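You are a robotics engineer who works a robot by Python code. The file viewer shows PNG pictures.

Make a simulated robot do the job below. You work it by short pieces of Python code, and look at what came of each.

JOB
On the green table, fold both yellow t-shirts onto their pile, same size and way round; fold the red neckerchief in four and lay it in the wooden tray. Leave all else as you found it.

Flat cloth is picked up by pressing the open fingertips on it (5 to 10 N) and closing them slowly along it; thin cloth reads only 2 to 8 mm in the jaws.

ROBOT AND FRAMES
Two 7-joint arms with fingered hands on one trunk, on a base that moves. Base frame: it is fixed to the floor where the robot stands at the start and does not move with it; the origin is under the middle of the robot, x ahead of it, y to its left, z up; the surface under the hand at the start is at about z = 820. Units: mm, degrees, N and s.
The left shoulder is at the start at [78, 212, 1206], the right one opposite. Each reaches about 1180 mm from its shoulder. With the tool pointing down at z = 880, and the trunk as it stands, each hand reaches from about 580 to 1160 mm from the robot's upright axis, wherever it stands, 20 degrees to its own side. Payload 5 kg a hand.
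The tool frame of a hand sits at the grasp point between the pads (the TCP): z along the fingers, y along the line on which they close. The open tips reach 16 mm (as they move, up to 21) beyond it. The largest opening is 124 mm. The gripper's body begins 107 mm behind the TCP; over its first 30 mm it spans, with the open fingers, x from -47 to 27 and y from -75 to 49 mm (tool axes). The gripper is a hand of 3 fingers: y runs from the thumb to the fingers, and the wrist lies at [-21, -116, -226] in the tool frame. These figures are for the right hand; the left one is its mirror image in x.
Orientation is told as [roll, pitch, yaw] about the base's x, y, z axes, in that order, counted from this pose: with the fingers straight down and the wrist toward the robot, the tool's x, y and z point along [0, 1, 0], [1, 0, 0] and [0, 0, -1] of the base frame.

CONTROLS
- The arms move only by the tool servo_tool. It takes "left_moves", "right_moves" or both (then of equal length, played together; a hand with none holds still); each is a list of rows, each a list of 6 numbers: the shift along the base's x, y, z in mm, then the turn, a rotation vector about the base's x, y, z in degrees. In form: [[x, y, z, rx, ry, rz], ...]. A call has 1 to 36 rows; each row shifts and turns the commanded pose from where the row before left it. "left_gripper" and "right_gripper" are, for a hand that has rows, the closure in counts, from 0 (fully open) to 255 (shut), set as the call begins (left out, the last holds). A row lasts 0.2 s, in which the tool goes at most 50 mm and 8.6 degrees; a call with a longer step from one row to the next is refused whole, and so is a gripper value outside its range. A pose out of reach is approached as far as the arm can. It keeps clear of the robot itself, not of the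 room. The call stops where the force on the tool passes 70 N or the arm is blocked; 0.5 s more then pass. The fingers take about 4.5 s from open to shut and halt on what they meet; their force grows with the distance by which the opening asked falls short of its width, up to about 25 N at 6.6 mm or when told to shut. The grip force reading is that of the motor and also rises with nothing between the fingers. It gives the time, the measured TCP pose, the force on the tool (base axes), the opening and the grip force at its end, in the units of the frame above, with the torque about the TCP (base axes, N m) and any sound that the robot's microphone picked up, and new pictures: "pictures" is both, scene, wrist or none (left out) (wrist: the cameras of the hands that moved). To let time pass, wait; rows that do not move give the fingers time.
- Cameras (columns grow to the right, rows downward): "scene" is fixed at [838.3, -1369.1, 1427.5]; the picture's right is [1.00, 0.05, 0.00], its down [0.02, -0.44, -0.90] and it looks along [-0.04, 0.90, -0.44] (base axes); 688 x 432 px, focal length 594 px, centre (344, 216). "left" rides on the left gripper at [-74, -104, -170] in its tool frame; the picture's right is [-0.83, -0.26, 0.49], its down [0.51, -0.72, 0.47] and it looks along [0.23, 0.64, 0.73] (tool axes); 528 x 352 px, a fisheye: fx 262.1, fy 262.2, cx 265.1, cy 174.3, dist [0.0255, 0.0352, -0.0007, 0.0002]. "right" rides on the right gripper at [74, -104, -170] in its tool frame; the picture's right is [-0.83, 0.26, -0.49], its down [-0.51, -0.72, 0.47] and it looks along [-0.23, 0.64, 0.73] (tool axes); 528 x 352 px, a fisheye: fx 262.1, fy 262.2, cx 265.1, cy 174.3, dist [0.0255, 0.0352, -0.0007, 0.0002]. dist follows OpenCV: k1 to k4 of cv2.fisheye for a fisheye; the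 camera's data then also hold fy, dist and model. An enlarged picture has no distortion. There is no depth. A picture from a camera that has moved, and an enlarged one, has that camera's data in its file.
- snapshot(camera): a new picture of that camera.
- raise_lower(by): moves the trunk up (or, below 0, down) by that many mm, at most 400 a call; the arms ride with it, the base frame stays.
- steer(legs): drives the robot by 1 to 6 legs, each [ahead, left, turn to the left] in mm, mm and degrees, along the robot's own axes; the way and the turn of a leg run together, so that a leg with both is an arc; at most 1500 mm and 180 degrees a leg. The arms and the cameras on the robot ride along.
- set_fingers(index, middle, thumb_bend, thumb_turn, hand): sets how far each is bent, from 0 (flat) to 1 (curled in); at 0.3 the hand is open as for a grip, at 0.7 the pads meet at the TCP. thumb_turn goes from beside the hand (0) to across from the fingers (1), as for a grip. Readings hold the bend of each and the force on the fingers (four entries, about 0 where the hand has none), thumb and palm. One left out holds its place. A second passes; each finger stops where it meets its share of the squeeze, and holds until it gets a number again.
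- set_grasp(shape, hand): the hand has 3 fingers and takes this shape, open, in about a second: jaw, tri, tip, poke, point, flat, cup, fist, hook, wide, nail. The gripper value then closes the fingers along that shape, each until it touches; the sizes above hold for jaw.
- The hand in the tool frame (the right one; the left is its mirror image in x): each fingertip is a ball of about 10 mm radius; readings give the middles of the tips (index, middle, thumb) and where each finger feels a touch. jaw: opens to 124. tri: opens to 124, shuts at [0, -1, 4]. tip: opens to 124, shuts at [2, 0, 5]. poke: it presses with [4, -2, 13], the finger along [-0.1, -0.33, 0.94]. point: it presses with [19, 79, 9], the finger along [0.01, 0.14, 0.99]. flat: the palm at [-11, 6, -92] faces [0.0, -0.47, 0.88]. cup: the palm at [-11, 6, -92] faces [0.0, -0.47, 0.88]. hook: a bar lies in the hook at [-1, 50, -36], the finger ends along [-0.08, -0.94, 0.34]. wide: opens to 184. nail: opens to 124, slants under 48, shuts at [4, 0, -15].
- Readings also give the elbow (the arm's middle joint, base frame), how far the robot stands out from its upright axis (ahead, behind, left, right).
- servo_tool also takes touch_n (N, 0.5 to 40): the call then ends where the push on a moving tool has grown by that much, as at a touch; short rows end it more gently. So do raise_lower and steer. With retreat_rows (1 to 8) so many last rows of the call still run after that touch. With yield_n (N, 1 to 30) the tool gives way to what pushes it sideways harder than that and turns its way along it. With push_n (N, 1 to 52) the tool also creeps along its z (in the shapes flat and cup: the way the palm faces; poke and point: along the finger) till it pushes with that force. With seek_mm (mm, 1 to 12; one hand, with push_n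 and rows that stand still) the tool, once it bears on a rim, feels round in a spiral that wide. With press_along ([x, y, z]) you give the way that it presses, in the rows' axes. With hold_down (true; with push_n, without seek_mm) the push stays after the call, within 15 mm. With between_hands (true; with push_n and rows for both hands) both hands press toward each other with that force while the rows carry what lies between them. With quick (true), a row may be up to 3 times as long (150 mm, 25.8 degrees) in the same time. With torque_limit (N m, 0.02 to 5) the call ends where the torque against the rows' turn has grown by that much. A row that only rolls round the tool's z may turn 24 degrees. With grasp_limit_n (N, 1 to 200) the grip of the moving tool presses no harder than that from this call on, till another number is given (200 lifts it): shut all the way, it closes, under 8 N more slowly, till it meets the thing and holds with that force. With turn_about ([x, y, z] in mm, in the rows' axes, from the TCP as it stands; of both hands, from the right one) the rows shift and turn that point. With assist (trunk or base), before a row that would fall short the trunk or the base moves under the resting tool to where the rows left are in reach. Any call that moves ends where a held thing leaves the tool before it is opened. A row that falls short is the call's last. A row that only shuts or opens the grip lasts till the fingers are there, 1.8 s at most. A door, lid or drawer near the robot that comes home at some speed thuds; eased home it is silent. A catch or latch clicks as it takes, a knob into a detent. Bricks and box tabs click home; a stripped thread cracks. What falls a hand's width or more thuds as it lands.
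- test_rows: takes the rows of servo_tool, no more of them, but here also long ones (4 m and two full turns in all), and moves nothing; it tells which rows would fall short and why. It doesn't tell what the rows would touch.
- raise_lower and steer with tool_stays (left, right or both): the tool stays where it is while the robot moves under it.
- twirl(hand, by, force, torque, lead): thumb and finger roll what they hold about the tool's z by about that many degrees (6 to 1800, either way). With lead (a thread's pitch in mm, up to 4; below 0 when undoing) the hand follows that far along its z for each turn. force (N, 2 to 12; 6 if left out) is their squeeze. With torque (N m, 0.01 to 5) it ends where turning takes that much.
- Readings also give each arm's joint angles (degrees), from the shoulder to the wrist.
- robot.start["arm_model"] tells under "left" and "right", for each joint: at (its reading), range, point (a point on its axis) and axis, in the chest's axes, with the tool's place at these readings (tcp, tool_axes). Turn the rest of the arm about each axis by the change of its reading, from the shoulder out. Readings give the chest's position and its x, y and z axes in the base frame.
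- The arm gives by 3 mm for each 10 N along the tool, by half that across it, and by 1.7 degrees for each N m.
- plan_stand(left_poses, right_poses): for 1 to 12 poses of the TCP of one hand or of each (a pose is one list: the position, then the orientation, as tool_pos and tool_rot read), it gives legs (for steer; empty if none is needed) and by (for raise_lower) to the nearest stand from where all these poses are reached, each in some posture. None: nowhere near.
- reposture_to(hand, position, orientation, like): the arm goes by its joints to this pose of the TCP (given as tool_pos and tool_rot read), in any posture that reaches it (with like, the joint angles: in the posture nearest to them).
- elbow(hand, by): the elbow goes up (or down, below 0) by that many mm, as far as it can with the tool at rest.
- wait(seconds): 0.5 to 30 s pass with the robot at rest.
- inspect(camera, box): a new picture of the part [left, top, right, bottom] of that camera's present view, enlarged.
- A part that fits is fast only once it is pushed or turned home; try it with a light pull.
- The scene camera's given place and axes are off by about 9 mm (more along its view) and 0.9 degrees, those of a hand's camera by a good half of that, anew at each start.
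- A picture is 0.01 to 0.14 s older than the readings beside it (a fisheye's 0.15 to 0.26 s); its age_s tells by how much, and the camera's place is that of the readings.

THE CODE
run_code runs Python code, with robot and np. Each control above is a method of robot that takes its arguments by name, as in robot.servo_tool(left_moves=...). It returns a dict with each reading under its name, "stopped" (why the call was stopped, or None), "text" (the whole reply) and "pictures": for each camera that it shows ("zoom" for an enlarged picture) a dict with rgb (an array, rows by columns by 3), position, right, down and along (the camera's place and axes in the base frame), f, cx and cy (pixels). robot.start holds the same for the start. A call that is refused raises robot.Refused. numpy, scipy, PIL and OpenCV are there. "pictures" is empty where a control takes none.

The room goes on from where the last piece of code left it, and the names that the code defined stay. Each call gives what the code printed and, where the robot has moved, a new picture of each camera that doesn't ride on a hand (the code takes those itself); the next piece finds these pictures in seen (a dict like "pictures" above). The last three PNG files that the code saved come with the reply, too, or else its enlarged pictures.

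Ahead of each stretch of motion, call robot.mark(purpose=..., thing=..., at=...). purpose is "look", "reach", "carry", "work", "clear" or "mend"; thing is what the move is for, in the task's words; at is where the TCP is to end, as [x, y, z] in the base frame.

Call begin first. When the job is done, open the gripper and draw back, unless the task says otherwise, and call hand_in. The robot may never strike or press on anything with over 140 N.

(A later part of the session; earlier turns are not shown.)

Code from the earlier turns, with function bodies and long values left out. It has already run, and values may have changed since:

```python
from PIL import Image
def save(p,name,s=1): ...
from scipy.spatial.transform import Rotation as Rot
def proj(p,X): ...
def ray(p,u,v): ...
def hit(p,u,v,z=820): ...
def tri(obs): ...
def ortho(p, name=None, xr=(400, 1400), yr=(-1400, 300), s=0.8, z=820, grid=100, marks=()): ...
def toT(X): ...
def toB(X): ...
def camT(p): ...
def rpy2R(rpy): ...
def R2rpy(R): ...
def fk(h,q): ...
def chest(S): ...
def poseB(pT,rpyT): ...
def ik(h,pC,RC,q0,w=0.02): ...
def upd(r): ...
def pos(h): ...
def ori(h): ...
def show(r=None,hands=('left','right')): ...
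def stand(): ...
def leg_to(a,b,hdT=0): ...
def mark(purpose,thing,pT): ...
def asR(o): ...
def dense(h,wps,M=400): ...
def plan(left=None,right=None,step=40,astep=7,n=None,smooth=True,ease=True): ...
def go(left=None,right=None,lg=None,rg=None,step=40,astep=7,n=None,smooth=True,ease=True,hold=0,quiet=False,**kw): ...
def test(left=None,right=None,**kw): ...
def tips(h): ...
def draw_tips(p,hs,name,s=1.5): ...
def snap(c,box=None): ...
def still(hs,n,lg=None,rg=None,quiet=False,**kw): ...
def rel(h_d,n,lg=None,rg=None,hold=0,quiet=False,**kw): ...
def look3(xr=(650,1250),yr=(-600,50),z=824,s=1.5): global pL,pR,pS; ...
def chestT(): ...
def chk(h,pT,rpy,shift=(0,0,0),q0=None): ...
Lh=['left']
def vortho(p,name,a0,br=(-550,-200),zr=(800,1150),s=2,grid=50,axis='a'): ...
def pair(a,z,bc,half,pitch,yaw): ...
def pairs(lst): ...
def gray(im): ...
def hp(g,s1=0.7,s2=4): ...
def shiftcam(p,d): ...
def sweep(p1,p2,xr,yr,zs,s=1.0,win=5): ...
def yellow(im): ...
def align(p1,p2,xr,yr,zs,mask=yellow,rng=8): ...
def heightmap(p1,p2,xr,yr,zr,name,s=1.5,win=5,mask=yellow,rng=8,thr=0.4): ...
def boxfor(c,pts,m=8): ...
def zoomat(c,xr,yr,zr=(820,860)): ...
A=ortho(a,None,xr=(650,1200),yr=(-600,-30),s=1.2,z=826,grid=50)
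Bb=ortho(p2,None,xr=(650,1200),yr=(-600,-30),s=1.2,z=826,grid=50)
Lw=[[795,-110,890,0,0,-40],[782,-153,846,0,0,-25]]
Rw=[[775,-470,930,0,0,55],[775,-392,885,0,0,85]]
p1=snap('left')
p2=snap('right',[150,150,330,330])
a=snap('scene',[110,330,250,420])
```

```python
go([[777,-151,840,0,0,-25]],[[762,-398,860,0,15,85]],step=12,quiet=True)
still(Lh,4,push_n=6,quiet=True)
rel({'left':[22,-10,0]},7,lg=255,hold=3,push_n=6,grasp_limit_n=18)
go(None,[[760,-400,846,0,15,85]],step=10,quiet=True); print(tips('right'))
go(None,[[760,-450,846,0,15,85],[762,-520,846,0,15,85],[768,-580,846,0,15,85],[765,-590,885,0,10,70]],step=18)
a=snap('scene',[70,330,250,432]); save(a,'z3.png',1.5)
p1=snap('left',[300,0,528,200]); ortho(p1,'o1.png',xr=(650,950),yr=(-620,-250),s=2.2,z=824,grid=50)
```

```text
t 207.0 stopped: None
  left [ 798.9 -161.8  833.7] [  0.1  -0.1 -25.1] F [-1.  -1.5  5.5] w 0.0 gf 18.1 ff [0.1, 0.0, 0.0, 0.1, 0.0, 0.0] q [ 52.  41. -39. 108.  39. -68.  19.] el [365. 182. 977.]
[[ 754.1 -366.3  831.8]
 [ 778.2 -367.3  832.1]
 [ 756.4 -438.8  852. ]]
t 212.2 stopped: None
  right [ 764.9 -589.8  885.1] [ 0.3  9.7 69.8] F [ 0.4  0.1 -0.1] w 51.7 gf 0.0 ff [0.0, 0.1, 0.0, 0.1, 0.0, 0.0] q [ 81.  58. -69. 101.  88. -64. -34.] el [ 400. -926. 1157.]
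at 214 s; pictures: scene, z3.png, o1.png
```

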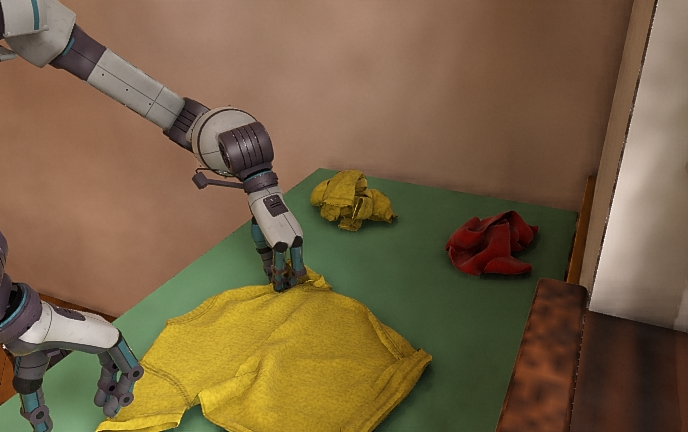

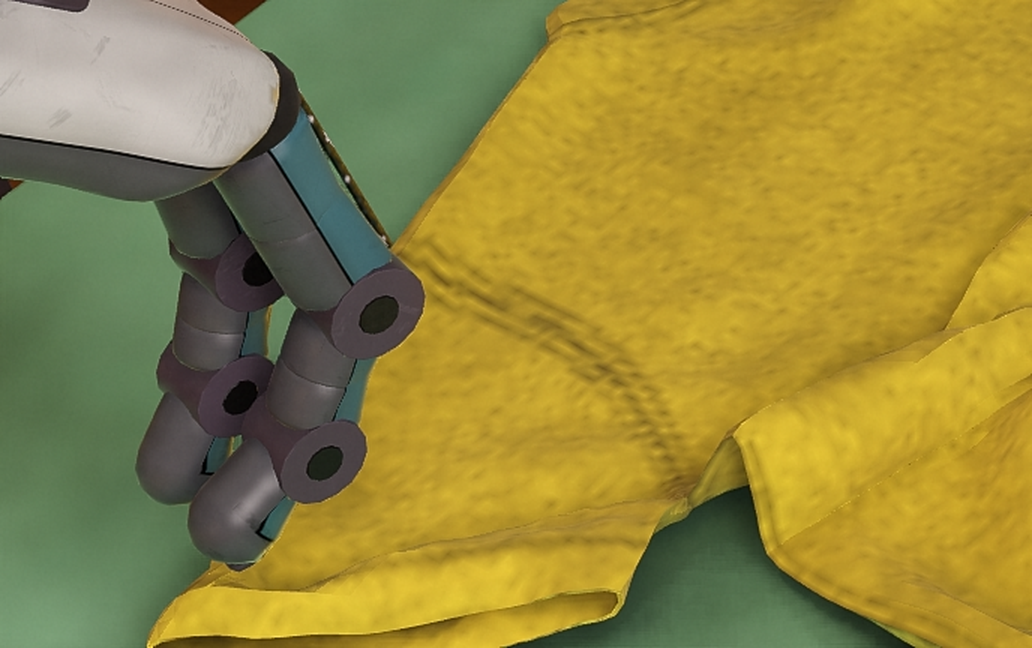

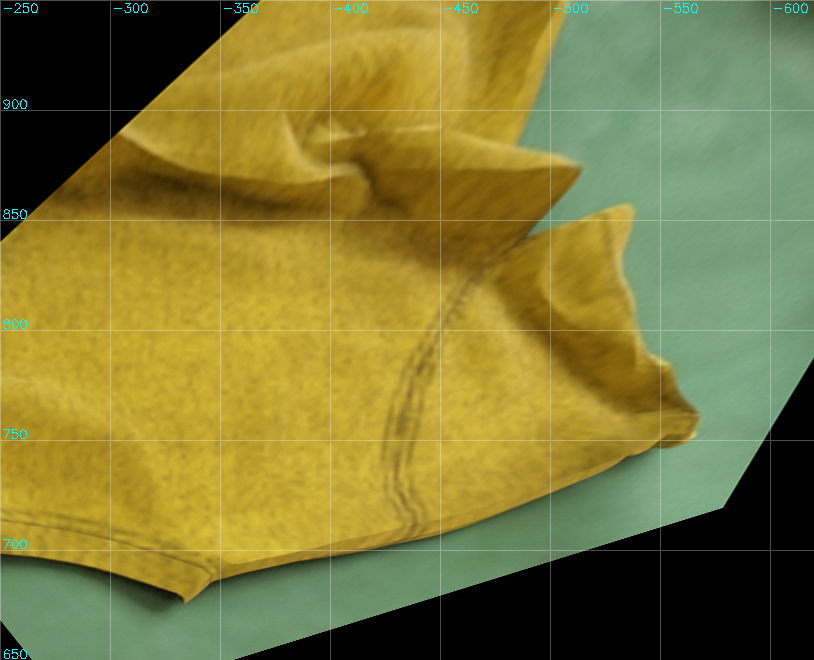

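```python
go(None,[[745,-480,885,0,0,35],[737,-438,843,0,0,18]],step=25,astep=7.5,rg=172,quiet=True)
p2=snap('right'); ortho(p2,'o1.png',xr=(650,900),yr=(-600,-300),s=2.2,z=822,grid=50,marks=tips('right'))
for h,sg in (('left',1),('right',-1)):
    q=None
    for a_,z_,pit,yw in [(800,1000,-15,25),(900,1200,-35,22),(1060,1300,-45,20),(1080,1270,-45,20),(900,1150,-30,22),(700,950,0,28),(610,900,0,35),(600,840,0,35),(600,840,0,45),(600,840,10,35)]:
        o=chk(h,[a_,-320+sg*140,z_],[0,pit,-sg*yw],q0=q); q=o[0]; print(h,(a_,z_,pit,yw),o)
```

```text
left (800, 1000, -15, 25) ([55.0, 43.0, -32.0, 122.0, 39.0, -69.0, 24.0], 0.0, 0.0, [375.0, 201.0, 1003.0])
left (900, 1200, -35, 22) ([68.0, 38.0, -27.0, 116.0, 37.0, -64.0, 24.0], 0.0, 0.0, [453.0, 168.0, 1044.0])
left (1060, 1300, -45, 20) ([82.0, 28.0, -29.0, 91.0, 36.0, -51.0, 15.0], 0.0, 0.0, [540.0, 99.0, 1103.0])
left (1080, 1270, -45, 20) ([81.0, 27.0, -30.0, 88.0, 36.0, -47.0, 13.0], 0.0, 0.0, [539.0, 92.0, 1094.0])
left (900, 1150, -30, 22) ([67.0, 39.0, -29.0, 115.0, 38.0, -64.0, 24.0], 0.0, 0.0, [445.0, 173.0, 1039.0])
left (700, 950, 0, 28) ([55.0, 48.0, -38.0, 128.0, 45.0, -80.0, 28.0], 0.0, 0.0, [360.0, 226.0, 1020.0])
left (610, 900, 0, 35) ([45.0, 55.0, -39.0, 136.0, 43.0, -72.0, 26.0], 0.0, 0.0, [290.0, 265.0, 1028.0])
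left (600, 840, 0, 35) ([39.0, 54.0, -41.0, 134.0, 37.0, -66.0, 25.0], 0.0, 0.0, [263.0, 263.0, 1013.0])
left (600, 840, 0, 45) ([41.0, 56.0, -42.0, 132.0, 45.0, -62.0, 14.0], 0.0, 0.0, [270.0, 271.0, 1027.0])
left (600, 840, 10, 35) ([46.0, 50.0, -44.0, 131.0, 43.0, -78.0, 24.0], 0.0, 0.0, [305.0, 240.0, 1003.0])
right (800, 1000, -15, 25) ([77.0, 56.0, -61.0, 122.0, 40.0, -57.0, 43.0], 0.0, 0.0, [405.0, -913.0, 1134.0])
right (900, 1200, -35, 22) ([86.0, 52.0, -53.0, 116.0, 37.0, -52.0, 44.0], 0.0, 0.0, [447.0, -895.0, 1168.0])
right (1060, 1300, -45, 20) ([95.0, 40.0, -54.0, 92.0, 37.0, -41.0, 35.0], 0.0, 0.0, [528.0, -821.0, 1199.0])
right (1080, 1270, -45, 20) ([94.0, 39.0, -54.0, 88.0, 36.0, -38.0, 34.0], 0.0, 0.0, [532.0, -812.0, 1186.0])
right (900, 1150, -30, 22) ([85.0, 52.0, -57.0, 115.0, 38.0, -52.0, 43.0], 0.0, 0.0, [447.0, -894.0, 1164.0])
right (700, 950, 0, 28) ([78.0, 58.0, -67.0, 128.0, 48.0, -67.0, 42.0], 0.0, 0.0, [398.0, -922.0, 1143.0])
right (610, 900, 0, 35) ([71.0, 63.0, -70.0, 137.0, 42.0, -61.0, 41.0], 0.0, 0.0, [346.0, -948.0, 1138.0])
right (600, 840, 0, 35) ([65.0, 62.0, -73.0, 134.0, 34.0, -57.0, 42.0], 0.0, 0.0, [334.0, -944.0, 1113.0])
right (600, 840, 0, 45) ([68.0, 64.0, -74.0, 132.0, 42.0, -51.0, 29.0], 0.0, 0.0, [336.0, -949.0, 1127.0])
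right (600, 840, 10, 35) ([71.0, 58.0, -74.0, 131.0, 45.0, -67.0, 39.0], 0.0, 0.0, [371.0, -924.0, 1111.0])
at 220 s; pictures: scene, o1.png
```

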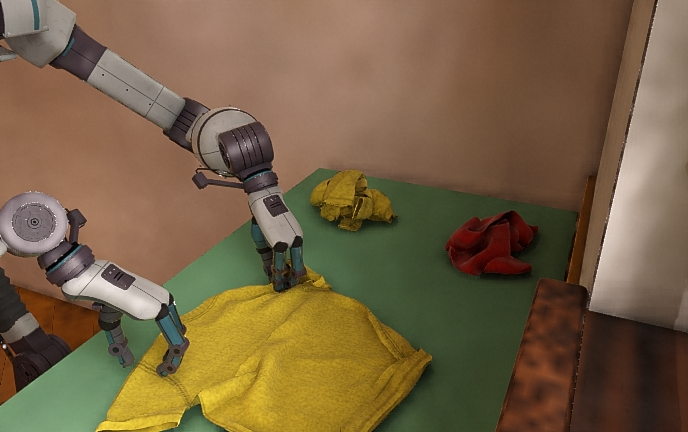

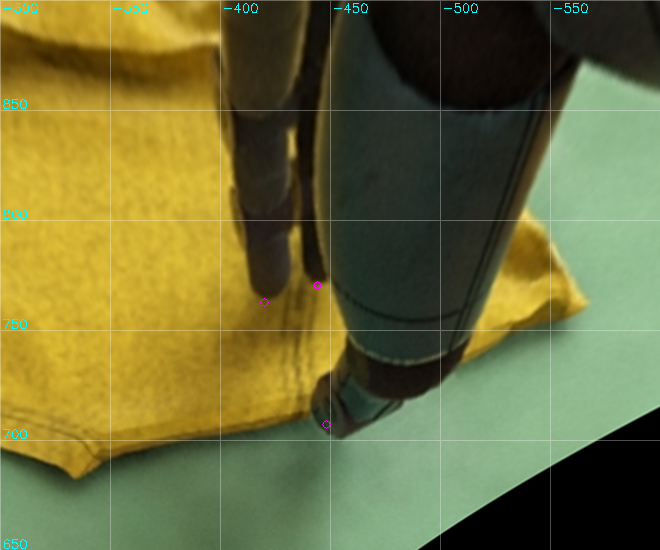

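```python
Rh=['right']
rel({'right':[5,0,0]},2,hold=4,push_n=6,quiet=True)
rel({'right':[23,7,0]},7,rg=255,hold=3,push_n=6,grasp_limit_n=18)
mark('mend','yellow t-shirt: hang by the shoulders',[1050,-162,1310])
Lw,Rw=pairs([(800,950,-298,137,-10,22),(880,1130,-300,138,-28,20),(980,1270,-300,138,-40,18),(1050,1320,-300,138,-45,18)])
test(Lw,Rw)
go(Lw,Rw,step=35)
a=snap('scene',[150,0,600,432]); save(a,'z3.png',1.5)
p1=snap('left',[230,100,528,352]); save(p1,'z1.png',1.6)
```

```text
t 228.0 stopped: None
  right [ 764.9 -430.6  832.7] [-0.2  0.1 18.2] F [0.6 0.1 6. ] w 0.0 gf 18.0 ff [0.0, 0.0, 0.1, 0.1, 0.0, 0.0] q [ 70.  47. -68. 114.  33. -66.  49.] el [ 425. -860. 1063.]
every row is in reach
left fingertips at the last pose, as now bent (base frame): [[916.0, -550.0, 1317.0], [928.0, -535.0, 1316.0], [909.0, -536.0, 1303.0]]
right fingertips at the last pose, as now bent (base frame): [[817.0, -791.0, 1317.0], [813.0, -815.0, 1315.0], [803.0, -799.0, 1305.0]]
t 233.2 stopped: None
  left [1050.  -160.9 1317.8] [ -0.3 -44.7 -17.8] F [-1.1 -0.3 -1.2] w 0.0 gf 17.8 ff [0.1, 0.1, 0.0, 0.0, 0.0, 0.1] q [ 83.  29. -28.  93.  35. -54.  16.] el [ 538.  107. 1109.]
  right [1050.  -438.5 1317.1] [ -0.2 -45.1  18.3] F [0.2 0.1 0.5] w 0.0 gf 17.6 ff [0.1, 0.0, 0.1, 0.0, 0.0, 0.0] q [ 95.  38. -52.  94.  33. -46.  38.] el [ 539. -807. 1199.]
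at 235 s; pictures: scene, z3.png, z1.png
```

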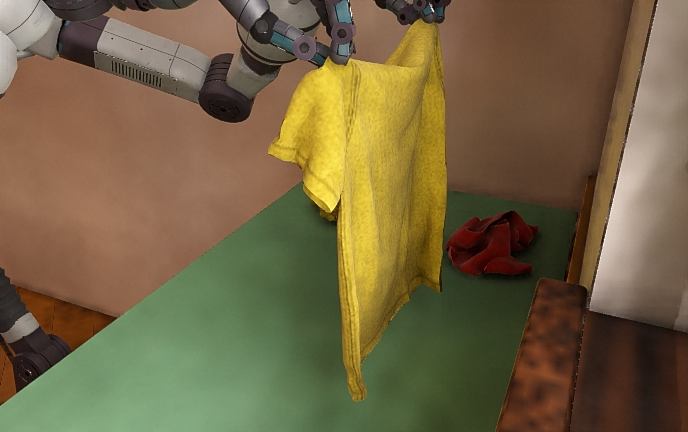

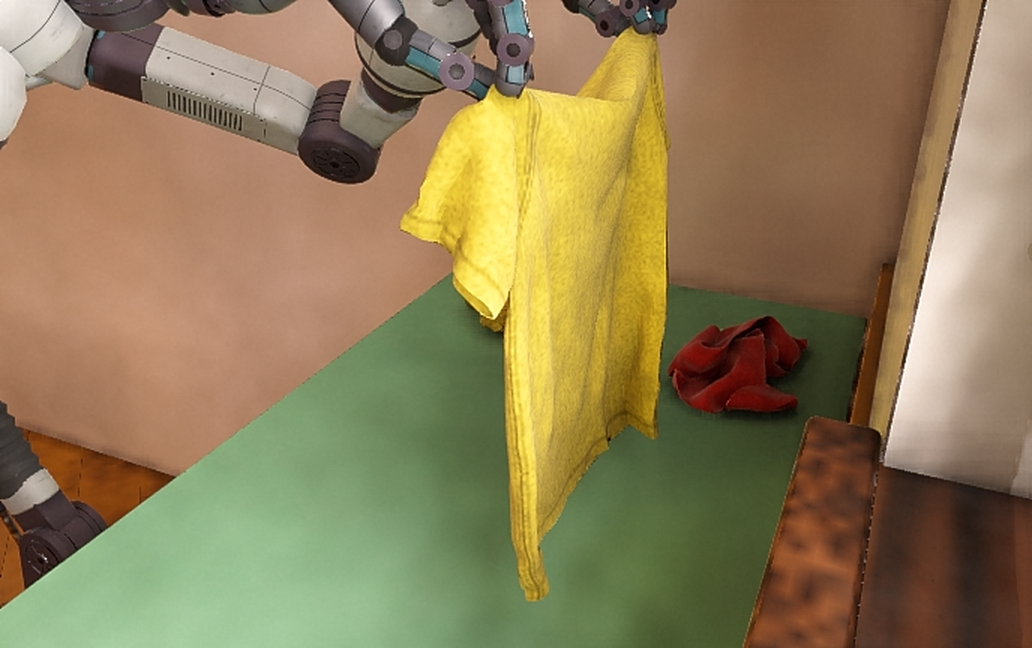

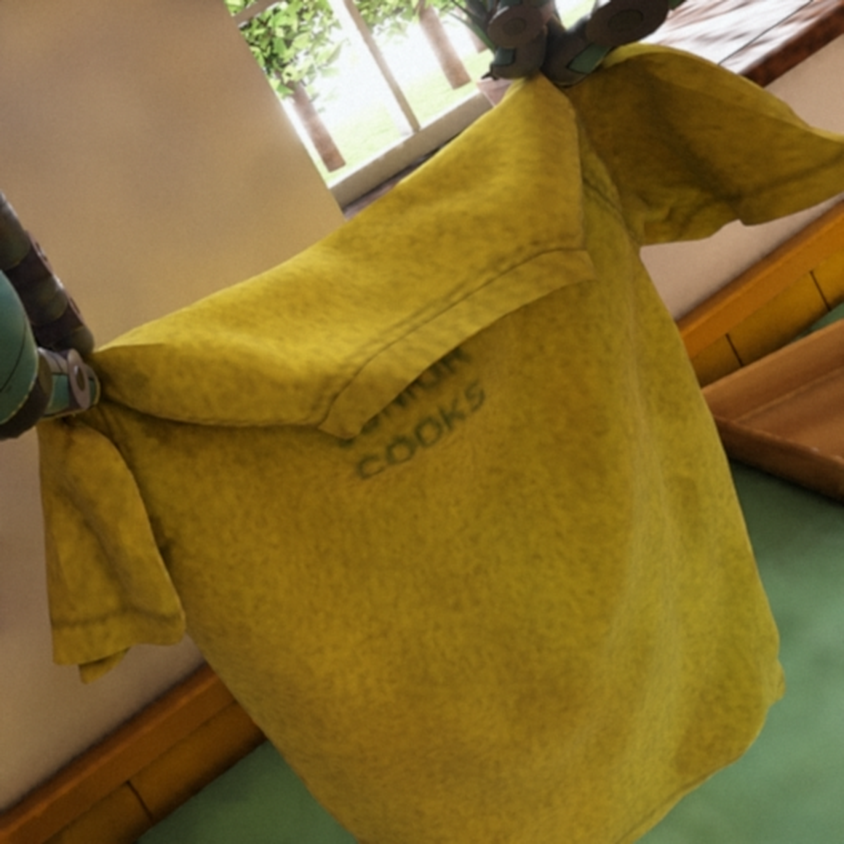

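```python
mark('mend','yellow t-shirt: lay flat',[665,-158,838])
Lw,Rw=pairs([(1105,1300,-300,141,-45,18),(1135,1265,-300,142,-45,18)])
go(Lw,Rw,step=20,quiet=True)
Lw,Rw=pairs([(1030,1190,-300,142,-35,20),(900,1090,-300,142,-20,22),(780,1000,-300,142,0,25),(715,940,-300,142,12,28)])
test(Lw,Rw)
go(Lw,Rw,step=30)
a=snap('scene',[40,160,480,432]); save(a,'z3.png',1.5)
p1=snap('left'); save(p1,'z1.png',2);p2=snap('right'); save(p2,'z2.png',2)
```

```text
every row is in reach
left fingertips at the last pose, as now bent (base frame): [[603.0, -419.0, 934.0], [617.0, -407.0, 934.0], [595.0, -401.0, 938.0]]
right fingertips at the last pose, as now bent (base frame): [[501.0, -668.0, 934.0], [500.0, -693.0, 934.0], [485.0, -679.0, 938.0]]
t 242.6 stopped: None
  left [ 715.2 -158.1  939.6] [ -0.1  11.6 -27.9] F [ 0.4 -0.4  0. ] w 0.0 gf 18.0 ff [0.1, 0.1, 0.1, 0.0, 0.0, 0.0] q [ 61.  45. -40. 120.  52. -90.  24.] el [ 395.  208. 1028.]
  right [ 715.7 -442.   939.7] [ 0.3 12.1 28.1] F [ 0.2  0.1 -0.2] w 0.0 gf 18.1 ff [0.0, 0.0, 0.0, 0.0, 0.0, 0.0] q [ 83.  50. -69. 119.  58. -78.  38.] el [ 454. -878. 1137.]
at 243 s; pictures: scene, z3.png, z1.png, z2.png
```

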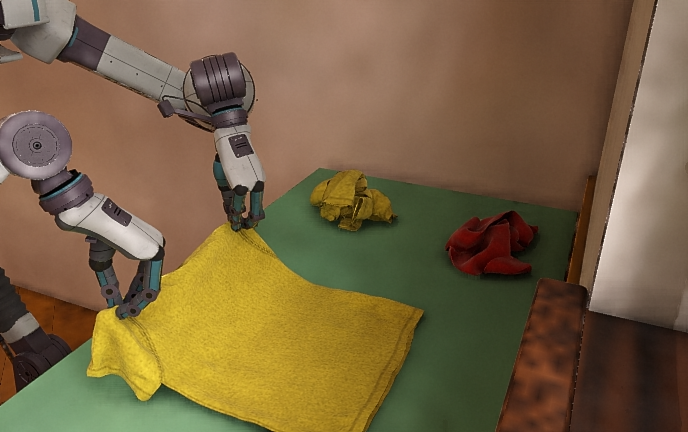

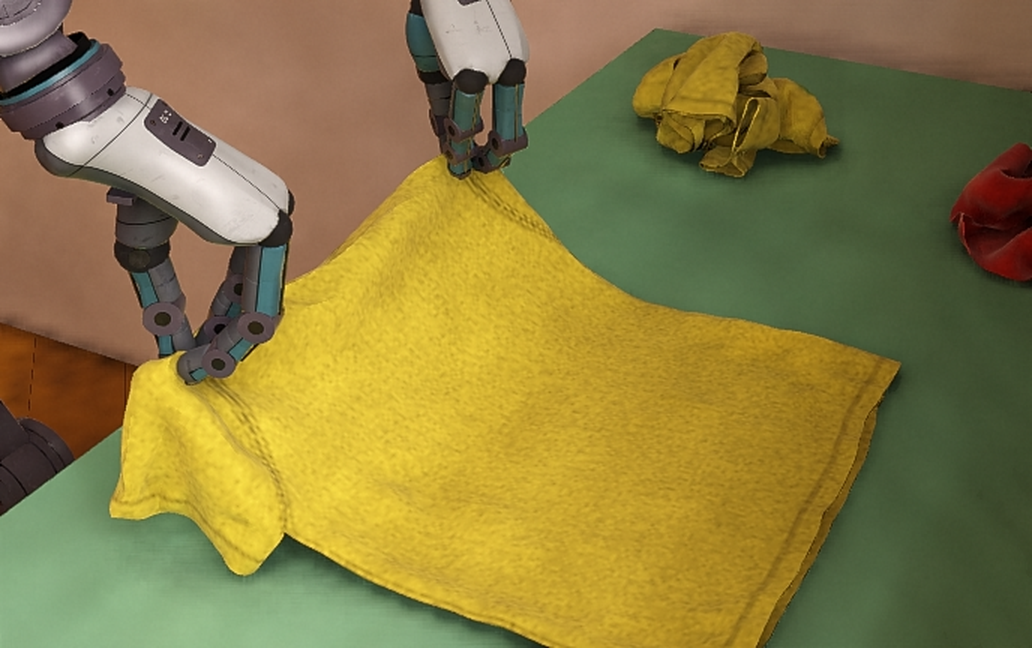

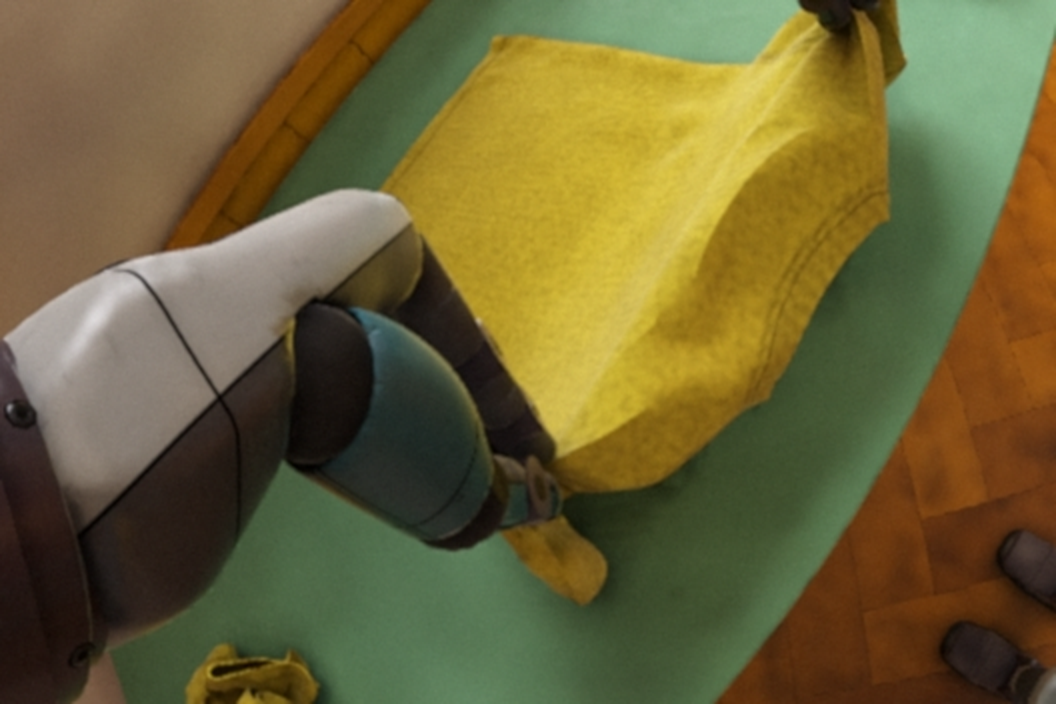

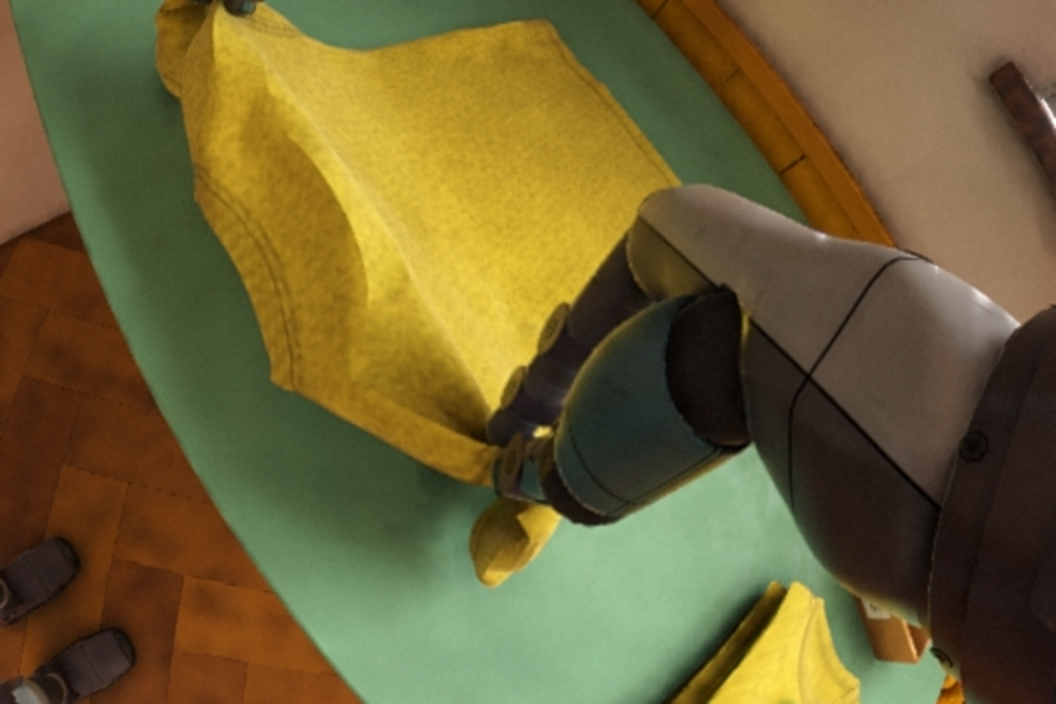

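```python
print('collar L',tri([(p1,768/2,400/2),(p2,196/2,200/2)]))
print('collar R',tri([(p1,888/2,219/2),(p2,273/2,385/2)]))
print('sleeve R tip',tri([(a,111/1.5,516/1.5),(p2,487/2,587/2)]))
print('sleeve L tip',tri([(p1,586/2,604/2),(p2,172/2,95/2)]))
print('hem',hit(p2,548/2,21/2,821),hit(p1,495/2,37/2,821),hit(a,901/1.5,363/1.5,821))
```

```text
collar L (array([ 658.92409297, -241.34079187,  872.75118053]), [3.6, 3.6])
collar R (array([ 648.20847106, -355.37633434,  879.40846562]), [3.2, 3.2])
sleeve R tip (array([ 687.89447011, -504.18067161,  848.07753442]), [0.7, 0.7])
sleeve L tip (array([689.33515929, -81.37428649, 791.64263353]), [3.1, 3.1])
hem [1070.22077138 -121.95959291  821.        ] [1078.86134329 -459.08201241  821.        ] [1066.0100402  -113.11964698  821.        ]
at 243 s; pictures: none, as the robot has not moved
```

```python
def RX(d): return Rot.from_rotvec([np.radians(d),0,0]).as_matrix()
def RY(d): return Rot.from_rotvec([0,np.radians(d),0]).as_matrix()
def RZ(d): return Rot.from_rotvec([0,0,np.radians(d)]).as_matrix()
oL=RX(20)@rpy2R([0,14,-30]); oR=RX(-20)@rpy2R([0,14,30])
Lw=[([678,-157,930],oL),([668,-157,890],oL),([668,-157,846],oL)]
Rw=[([678,-443,930],oR),([668,-443,890],oR),([668,-443,846],oR)]
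test(Lw,Rw)
go(Lw,Rw,step=15,astep=5)
a=snap('scene',[40,220,440,432]); save(a,'z3.png',1.5)
p1=snap('left'); save(p1,'z1.png',2);p2=snap('right'); save(p2,'z2.png',2)
```

```text
every row is in reach
left fingertips at the last pose, as now bent (base frame): [[560.0, -398.0, 839.0], [574.0, -387.0, 846.0], [552.0, -382.0, 849.0]]
right fingertips at the last pose, as now bent (base frame): [[455.0, -654.0, 837.0], [455.0, -676.0, 845.0], [442.0, -662.0, 847.0]]
t 246.2 stopped: None
  left [ 668.4 -157.5  846.6] [ 18.9  23.5 -23.7] F [ 0.9 -0.3  0.7] w 0.0 gf 17.9 ff [0.1, 0.1, 0.0, 0.0, 0.0, 0.1] q [  65.   42.  -60.  120.   37. -100.   28.] el [ 420.  186. 1026.]
  right [ 667.9 -443.1  846. ] [-19.1  23.4  23.5] F [0.4 0.8 0.1] w 0.0 gf 18.3 ff [0.0, 0.0, 0.0, 0.0, 0.0, 0.1] q [ 82.  41. -81. 119.  44. -94.  42.] el [ 491. -822. 1104.]
at 249 s; pictures: scene, z3.png, z1.png, z2.png
```

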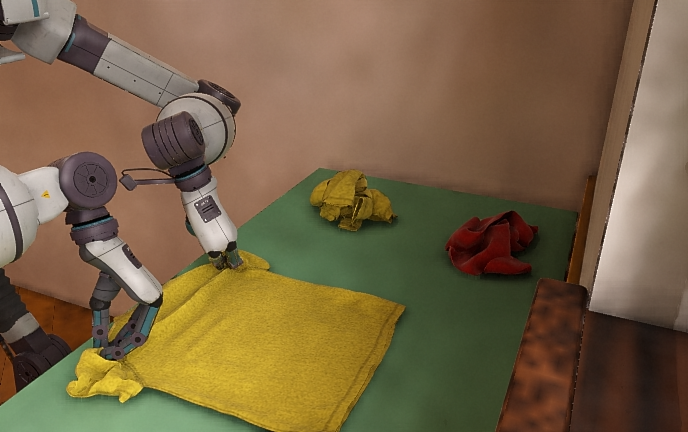

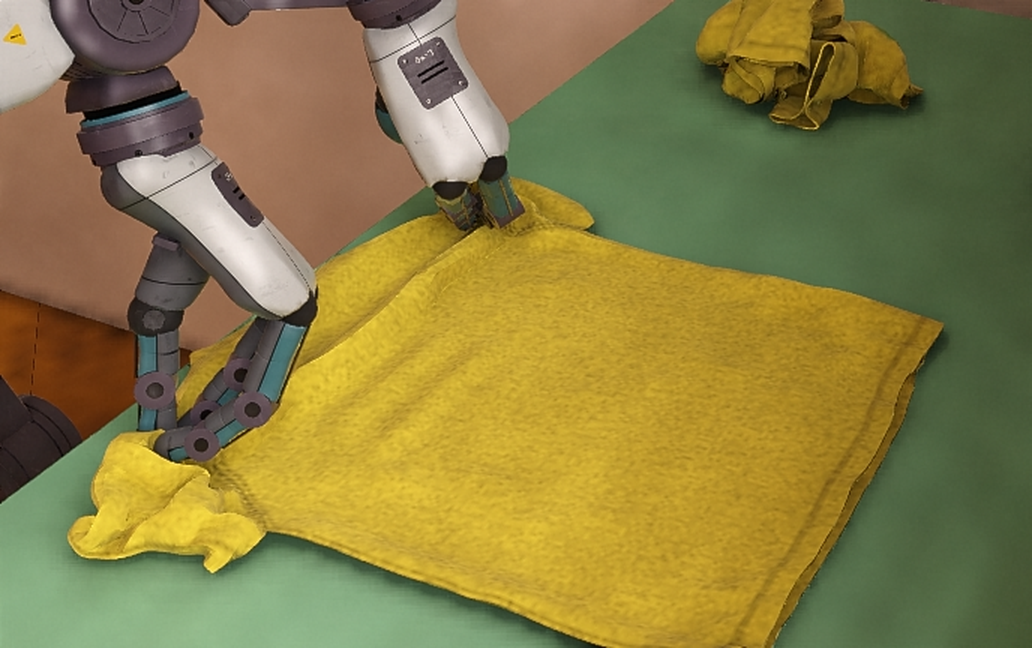

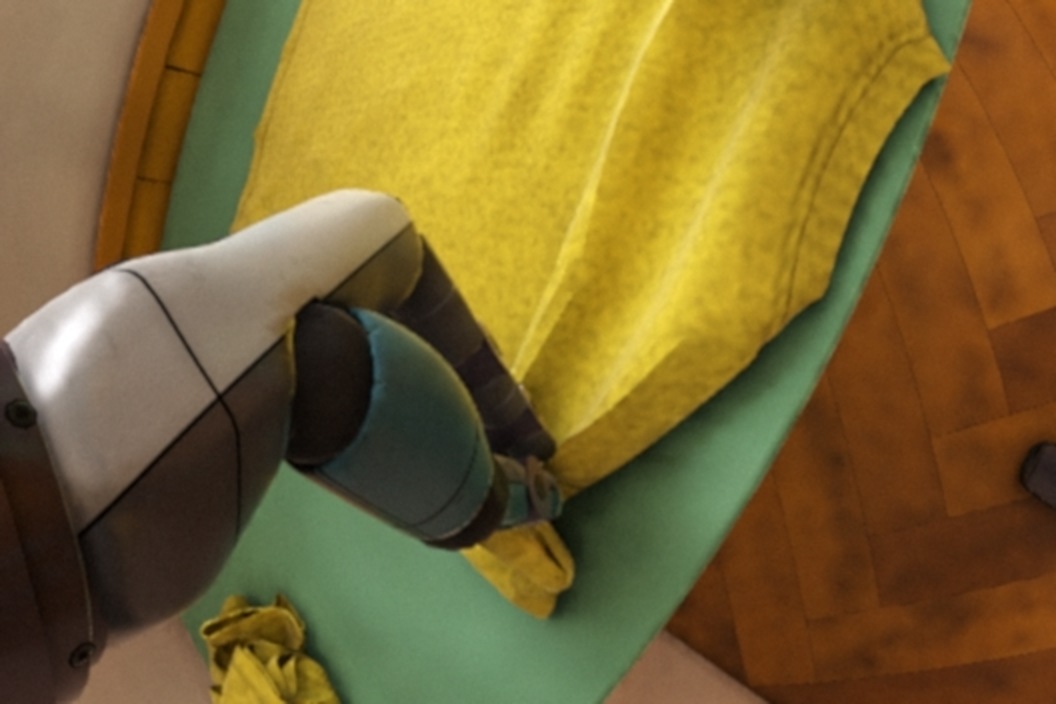

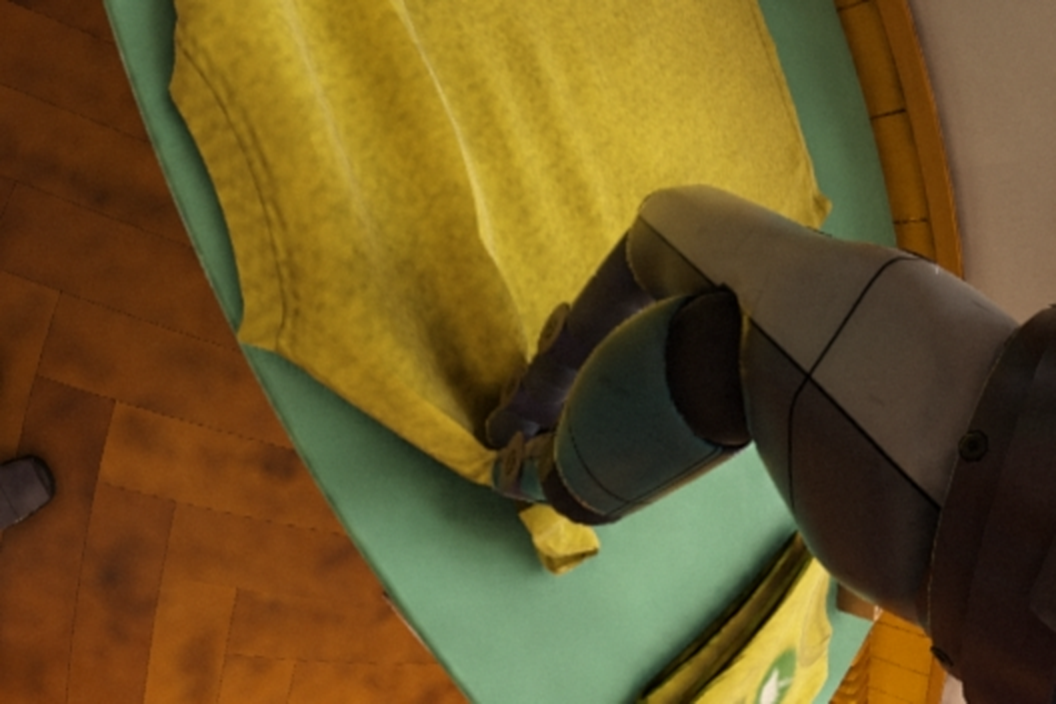

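```python
mark('clear','yellow t-shirt',[760,-130,980])
go([([655,-150,847],oL),([648,-146,850],oL),([655,-140,895],oL)],[([655,-450,847],oR),([648,-454,850],oR),([655,-460,895],oR)],step=5,lg=165,rg=165,quiet=True)
go([[700,-125,960,0,5,-40],[800,-110,990,0,0,-55]],[[680,-450,960,0,5,35],[720,-430,990,0,0,45]],step=35)
a=snap('scene',[40,220,440,432]); save(a,'z3.png',1.5)
xr,yr=(560,1100),(-600,0)
p1=zoomat('left',xr,yr); p2=zoomat('right',xr,yr)
A=ortho(a,None,xr,yr,s=1.15,z=822,grid=50); Bb=ortho(p1,None,xr,yr,s=1.15,z=822,grid=50)
Image.fromarray(np.hstack([A,Bb])).save('o1.png'); ortho(p2,'o2.png',xr,yr,s=1.4,z=822,grid=50);
```

```text
t 255.9 stopped: None
  left [ 800.3 -110.9  990.1] [  0.1   0.  -54.9] F [-0.1  0.1  0. ] w 45.4 gf 0.0 ff [0.0, 0.0, 0.1, 0.0, 0.0, 0.0] q [ 69.  51. -41. 106.  77. -72. -15.] el [ 405.  243. 1091.]
  right [ 719.6 -430.5  990.6] [ 0.   0.2 45. ] F [ 0.4 -0.3  0. ] w 44.6 gf 0.0 ff [0.0, 0.0, 0.1, 0.1, 0.1, 0.0] q [ 84.  54. -67. 123.  64. -64.  21.] el [ 431. -906. 1159.]
at 256 s; pictures: scene, z3.png, o1.png, o2.png
```

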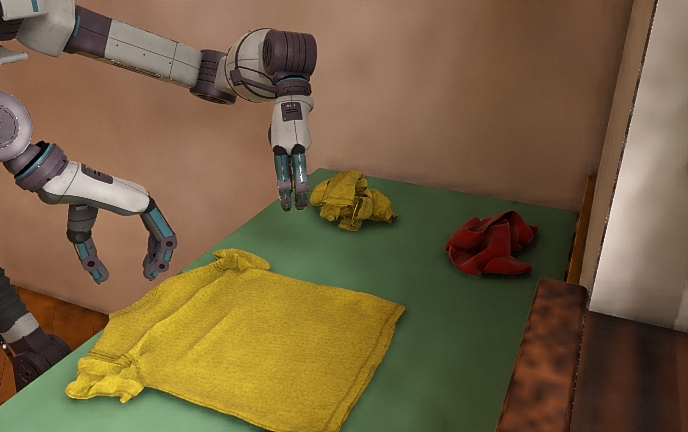

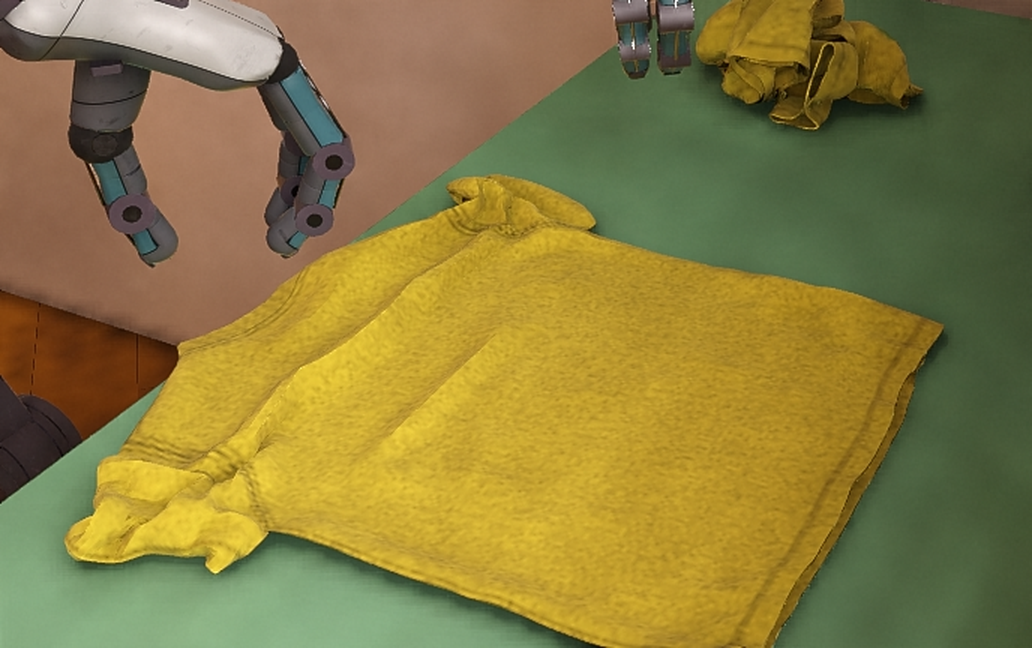

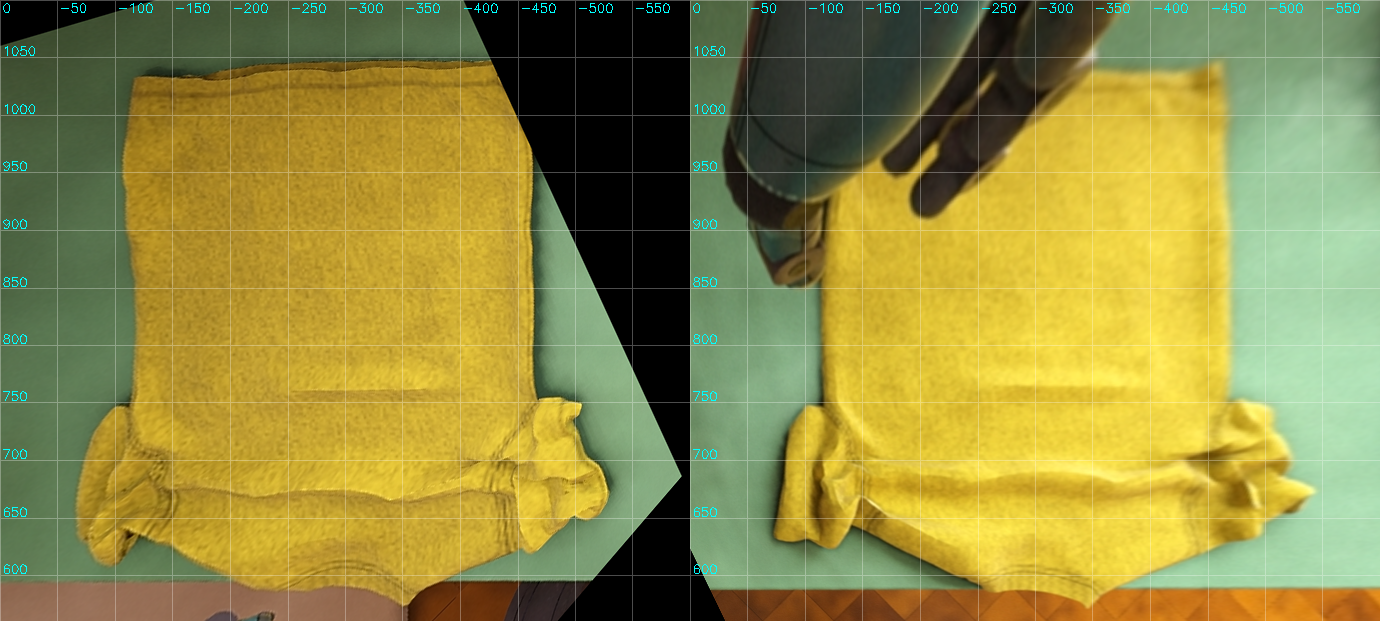

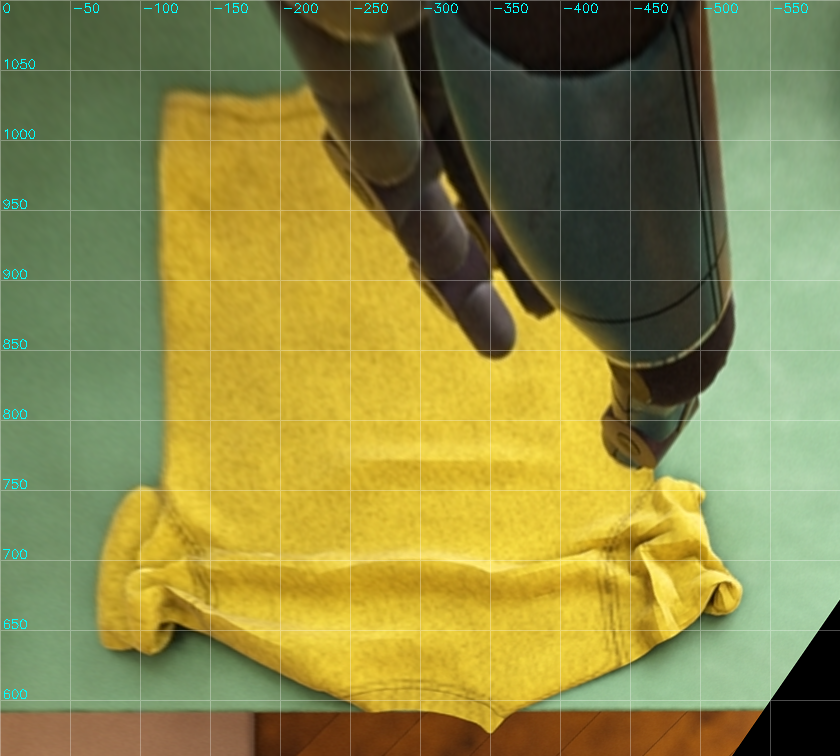

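```python
xr,yr=(600,780),(-200,-30)
q1=zoomat('left',xr,yr); q2=zoomat('right',xr,yr); q3=zoomat('scene',xr,yr)
save(q1,'z1.png',1.5); save(q2,'z2.png',1.5)
Hf,_=heightmap(q1,q2,xr,yr,(810,870),'o1.png',s=3,win=6)
```

```text
align 0.70936227 6.0
at 256 s; pictures: z1.png, z2.png, o1.png
```

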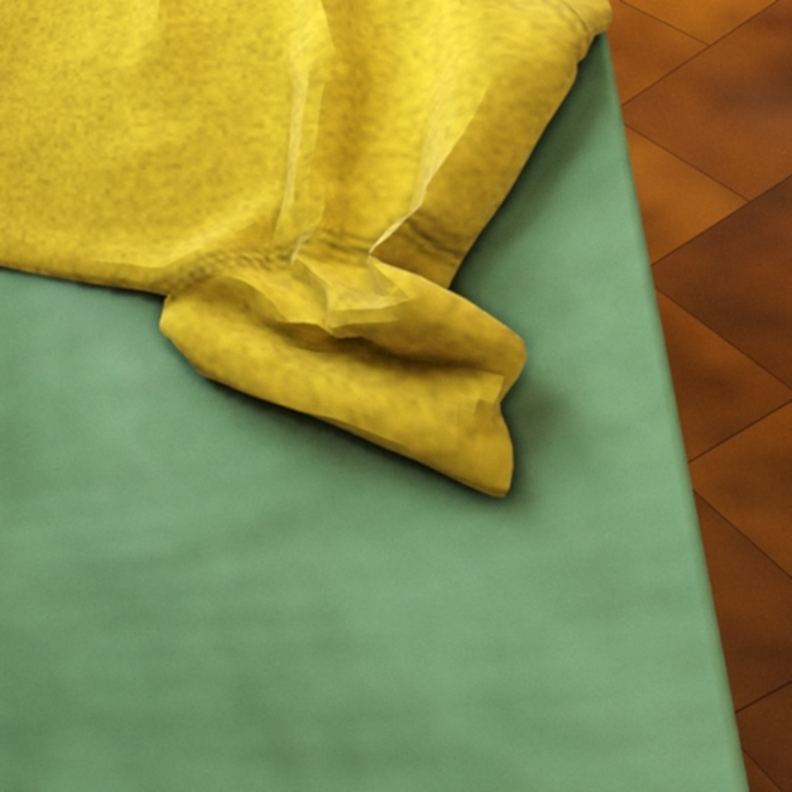

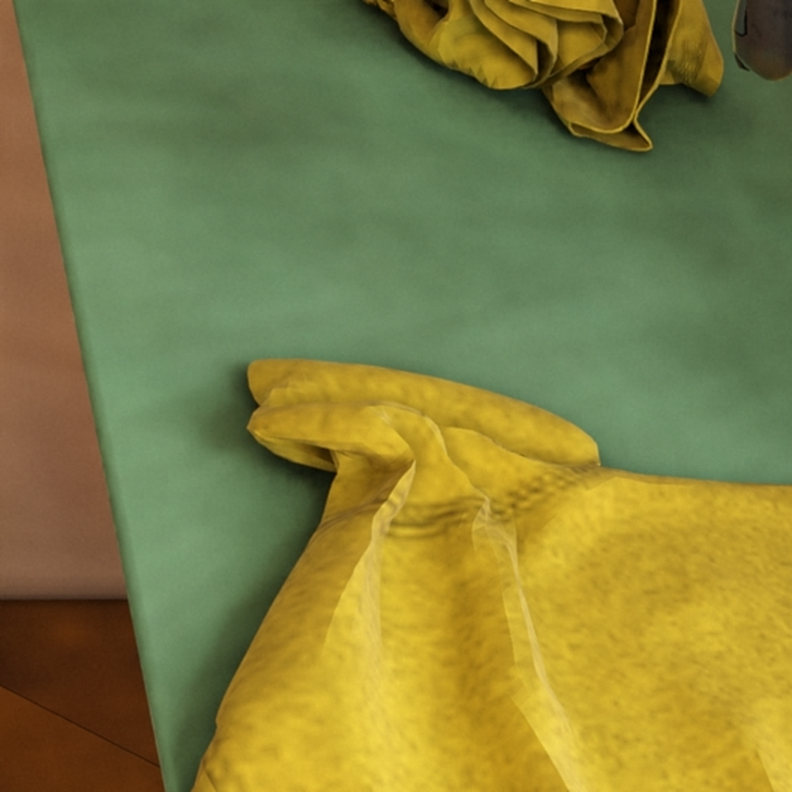

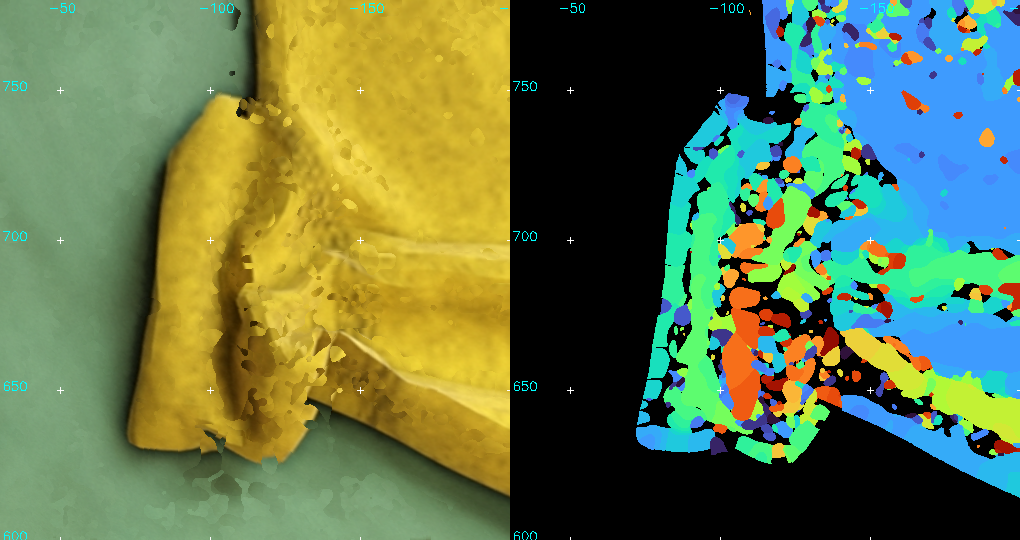

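```python
mark('reach','yellow t-shirt: left sleeve and hem corner',[1012,-149,843])
r=upd(robot.steer(legs=[leg_to(170,-320)])); print(stand())
Lw=[[960,-130,940,0,0,-80],[1012,-149,880,0,0,-90],[1012,-149,850,0,0,-90]]
Rw=[[730,-230,950,0,0,75],[682,-100,900,0,0,88],[682,-89,868,0,0,88]]
test(Lw,Rw)
go(Lw,Rw,step=35,lg=180,rg=196)
print(tips('left'),tips('right'))
p1=snap('left'); p2=snap('right')
A=ortho(p1,None,xr=(900,1080),yr=(-260,-60),s=3,z=821,grid=50,marks=tips('left'))
Bb=ortho(p2,None,xr=(600,780),yr=(-220,-20),s=3,z=834,grid=50,marks=tips('right'))
Image.fromarray(np.hstack([A,Bb])).save('o1.png')
```

```text
[ 1.70042700e+02 -3.16227339e+02 -1.00000000e-01]
every row is in reach
left fingertips at the last pose, as now bent (base frame): [[864.0, -543.0, 845.0], [886.0, -553.0, 845.0], [896.0, -487.0, 846.0]]
right fingertips at the last pose, as now bent (base frame): [[604.0, -305.0, 863.0], [626.0, -316.0, 862.0], [586.0, -368.0, 863.0]]
t 260.6 stopped: None
  left [1013.5 -149.   850. ] [  0.   -0.1 -90. ] F [-0.4 -0.4  0.2] w 34.4 gf 0.0 ff [0.1, 0.0, 0.0, 0.0, 0.0, 0.0] q [ 79.  27. -48.  58.  87. -82. -73.] el [ 607.   83. 1069.]
  right [683.2 -89.  867.7] [ 0.3  0.1 87.7] F [0.2 0.1 0.4] w 28.1 gf 0.1 ff [0.0, 0.0, 0.1, 0.0, 0.0, 0.0] q [ 82.  17. -82. 106.  64. -60.  -3.] el [ 633. -642. 1059.]
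[[1006.  -175.6  844.2]
 [1027.9 -177.1  845.2]
 [1013.7 -119.6  846.2]] [[ 675.   -65.   862.9]
 [ 700.3  -65.5  861.9]
 [ 681.7 -113.3  863.6]]
at 261 s; pictures: scene, o1.png
```

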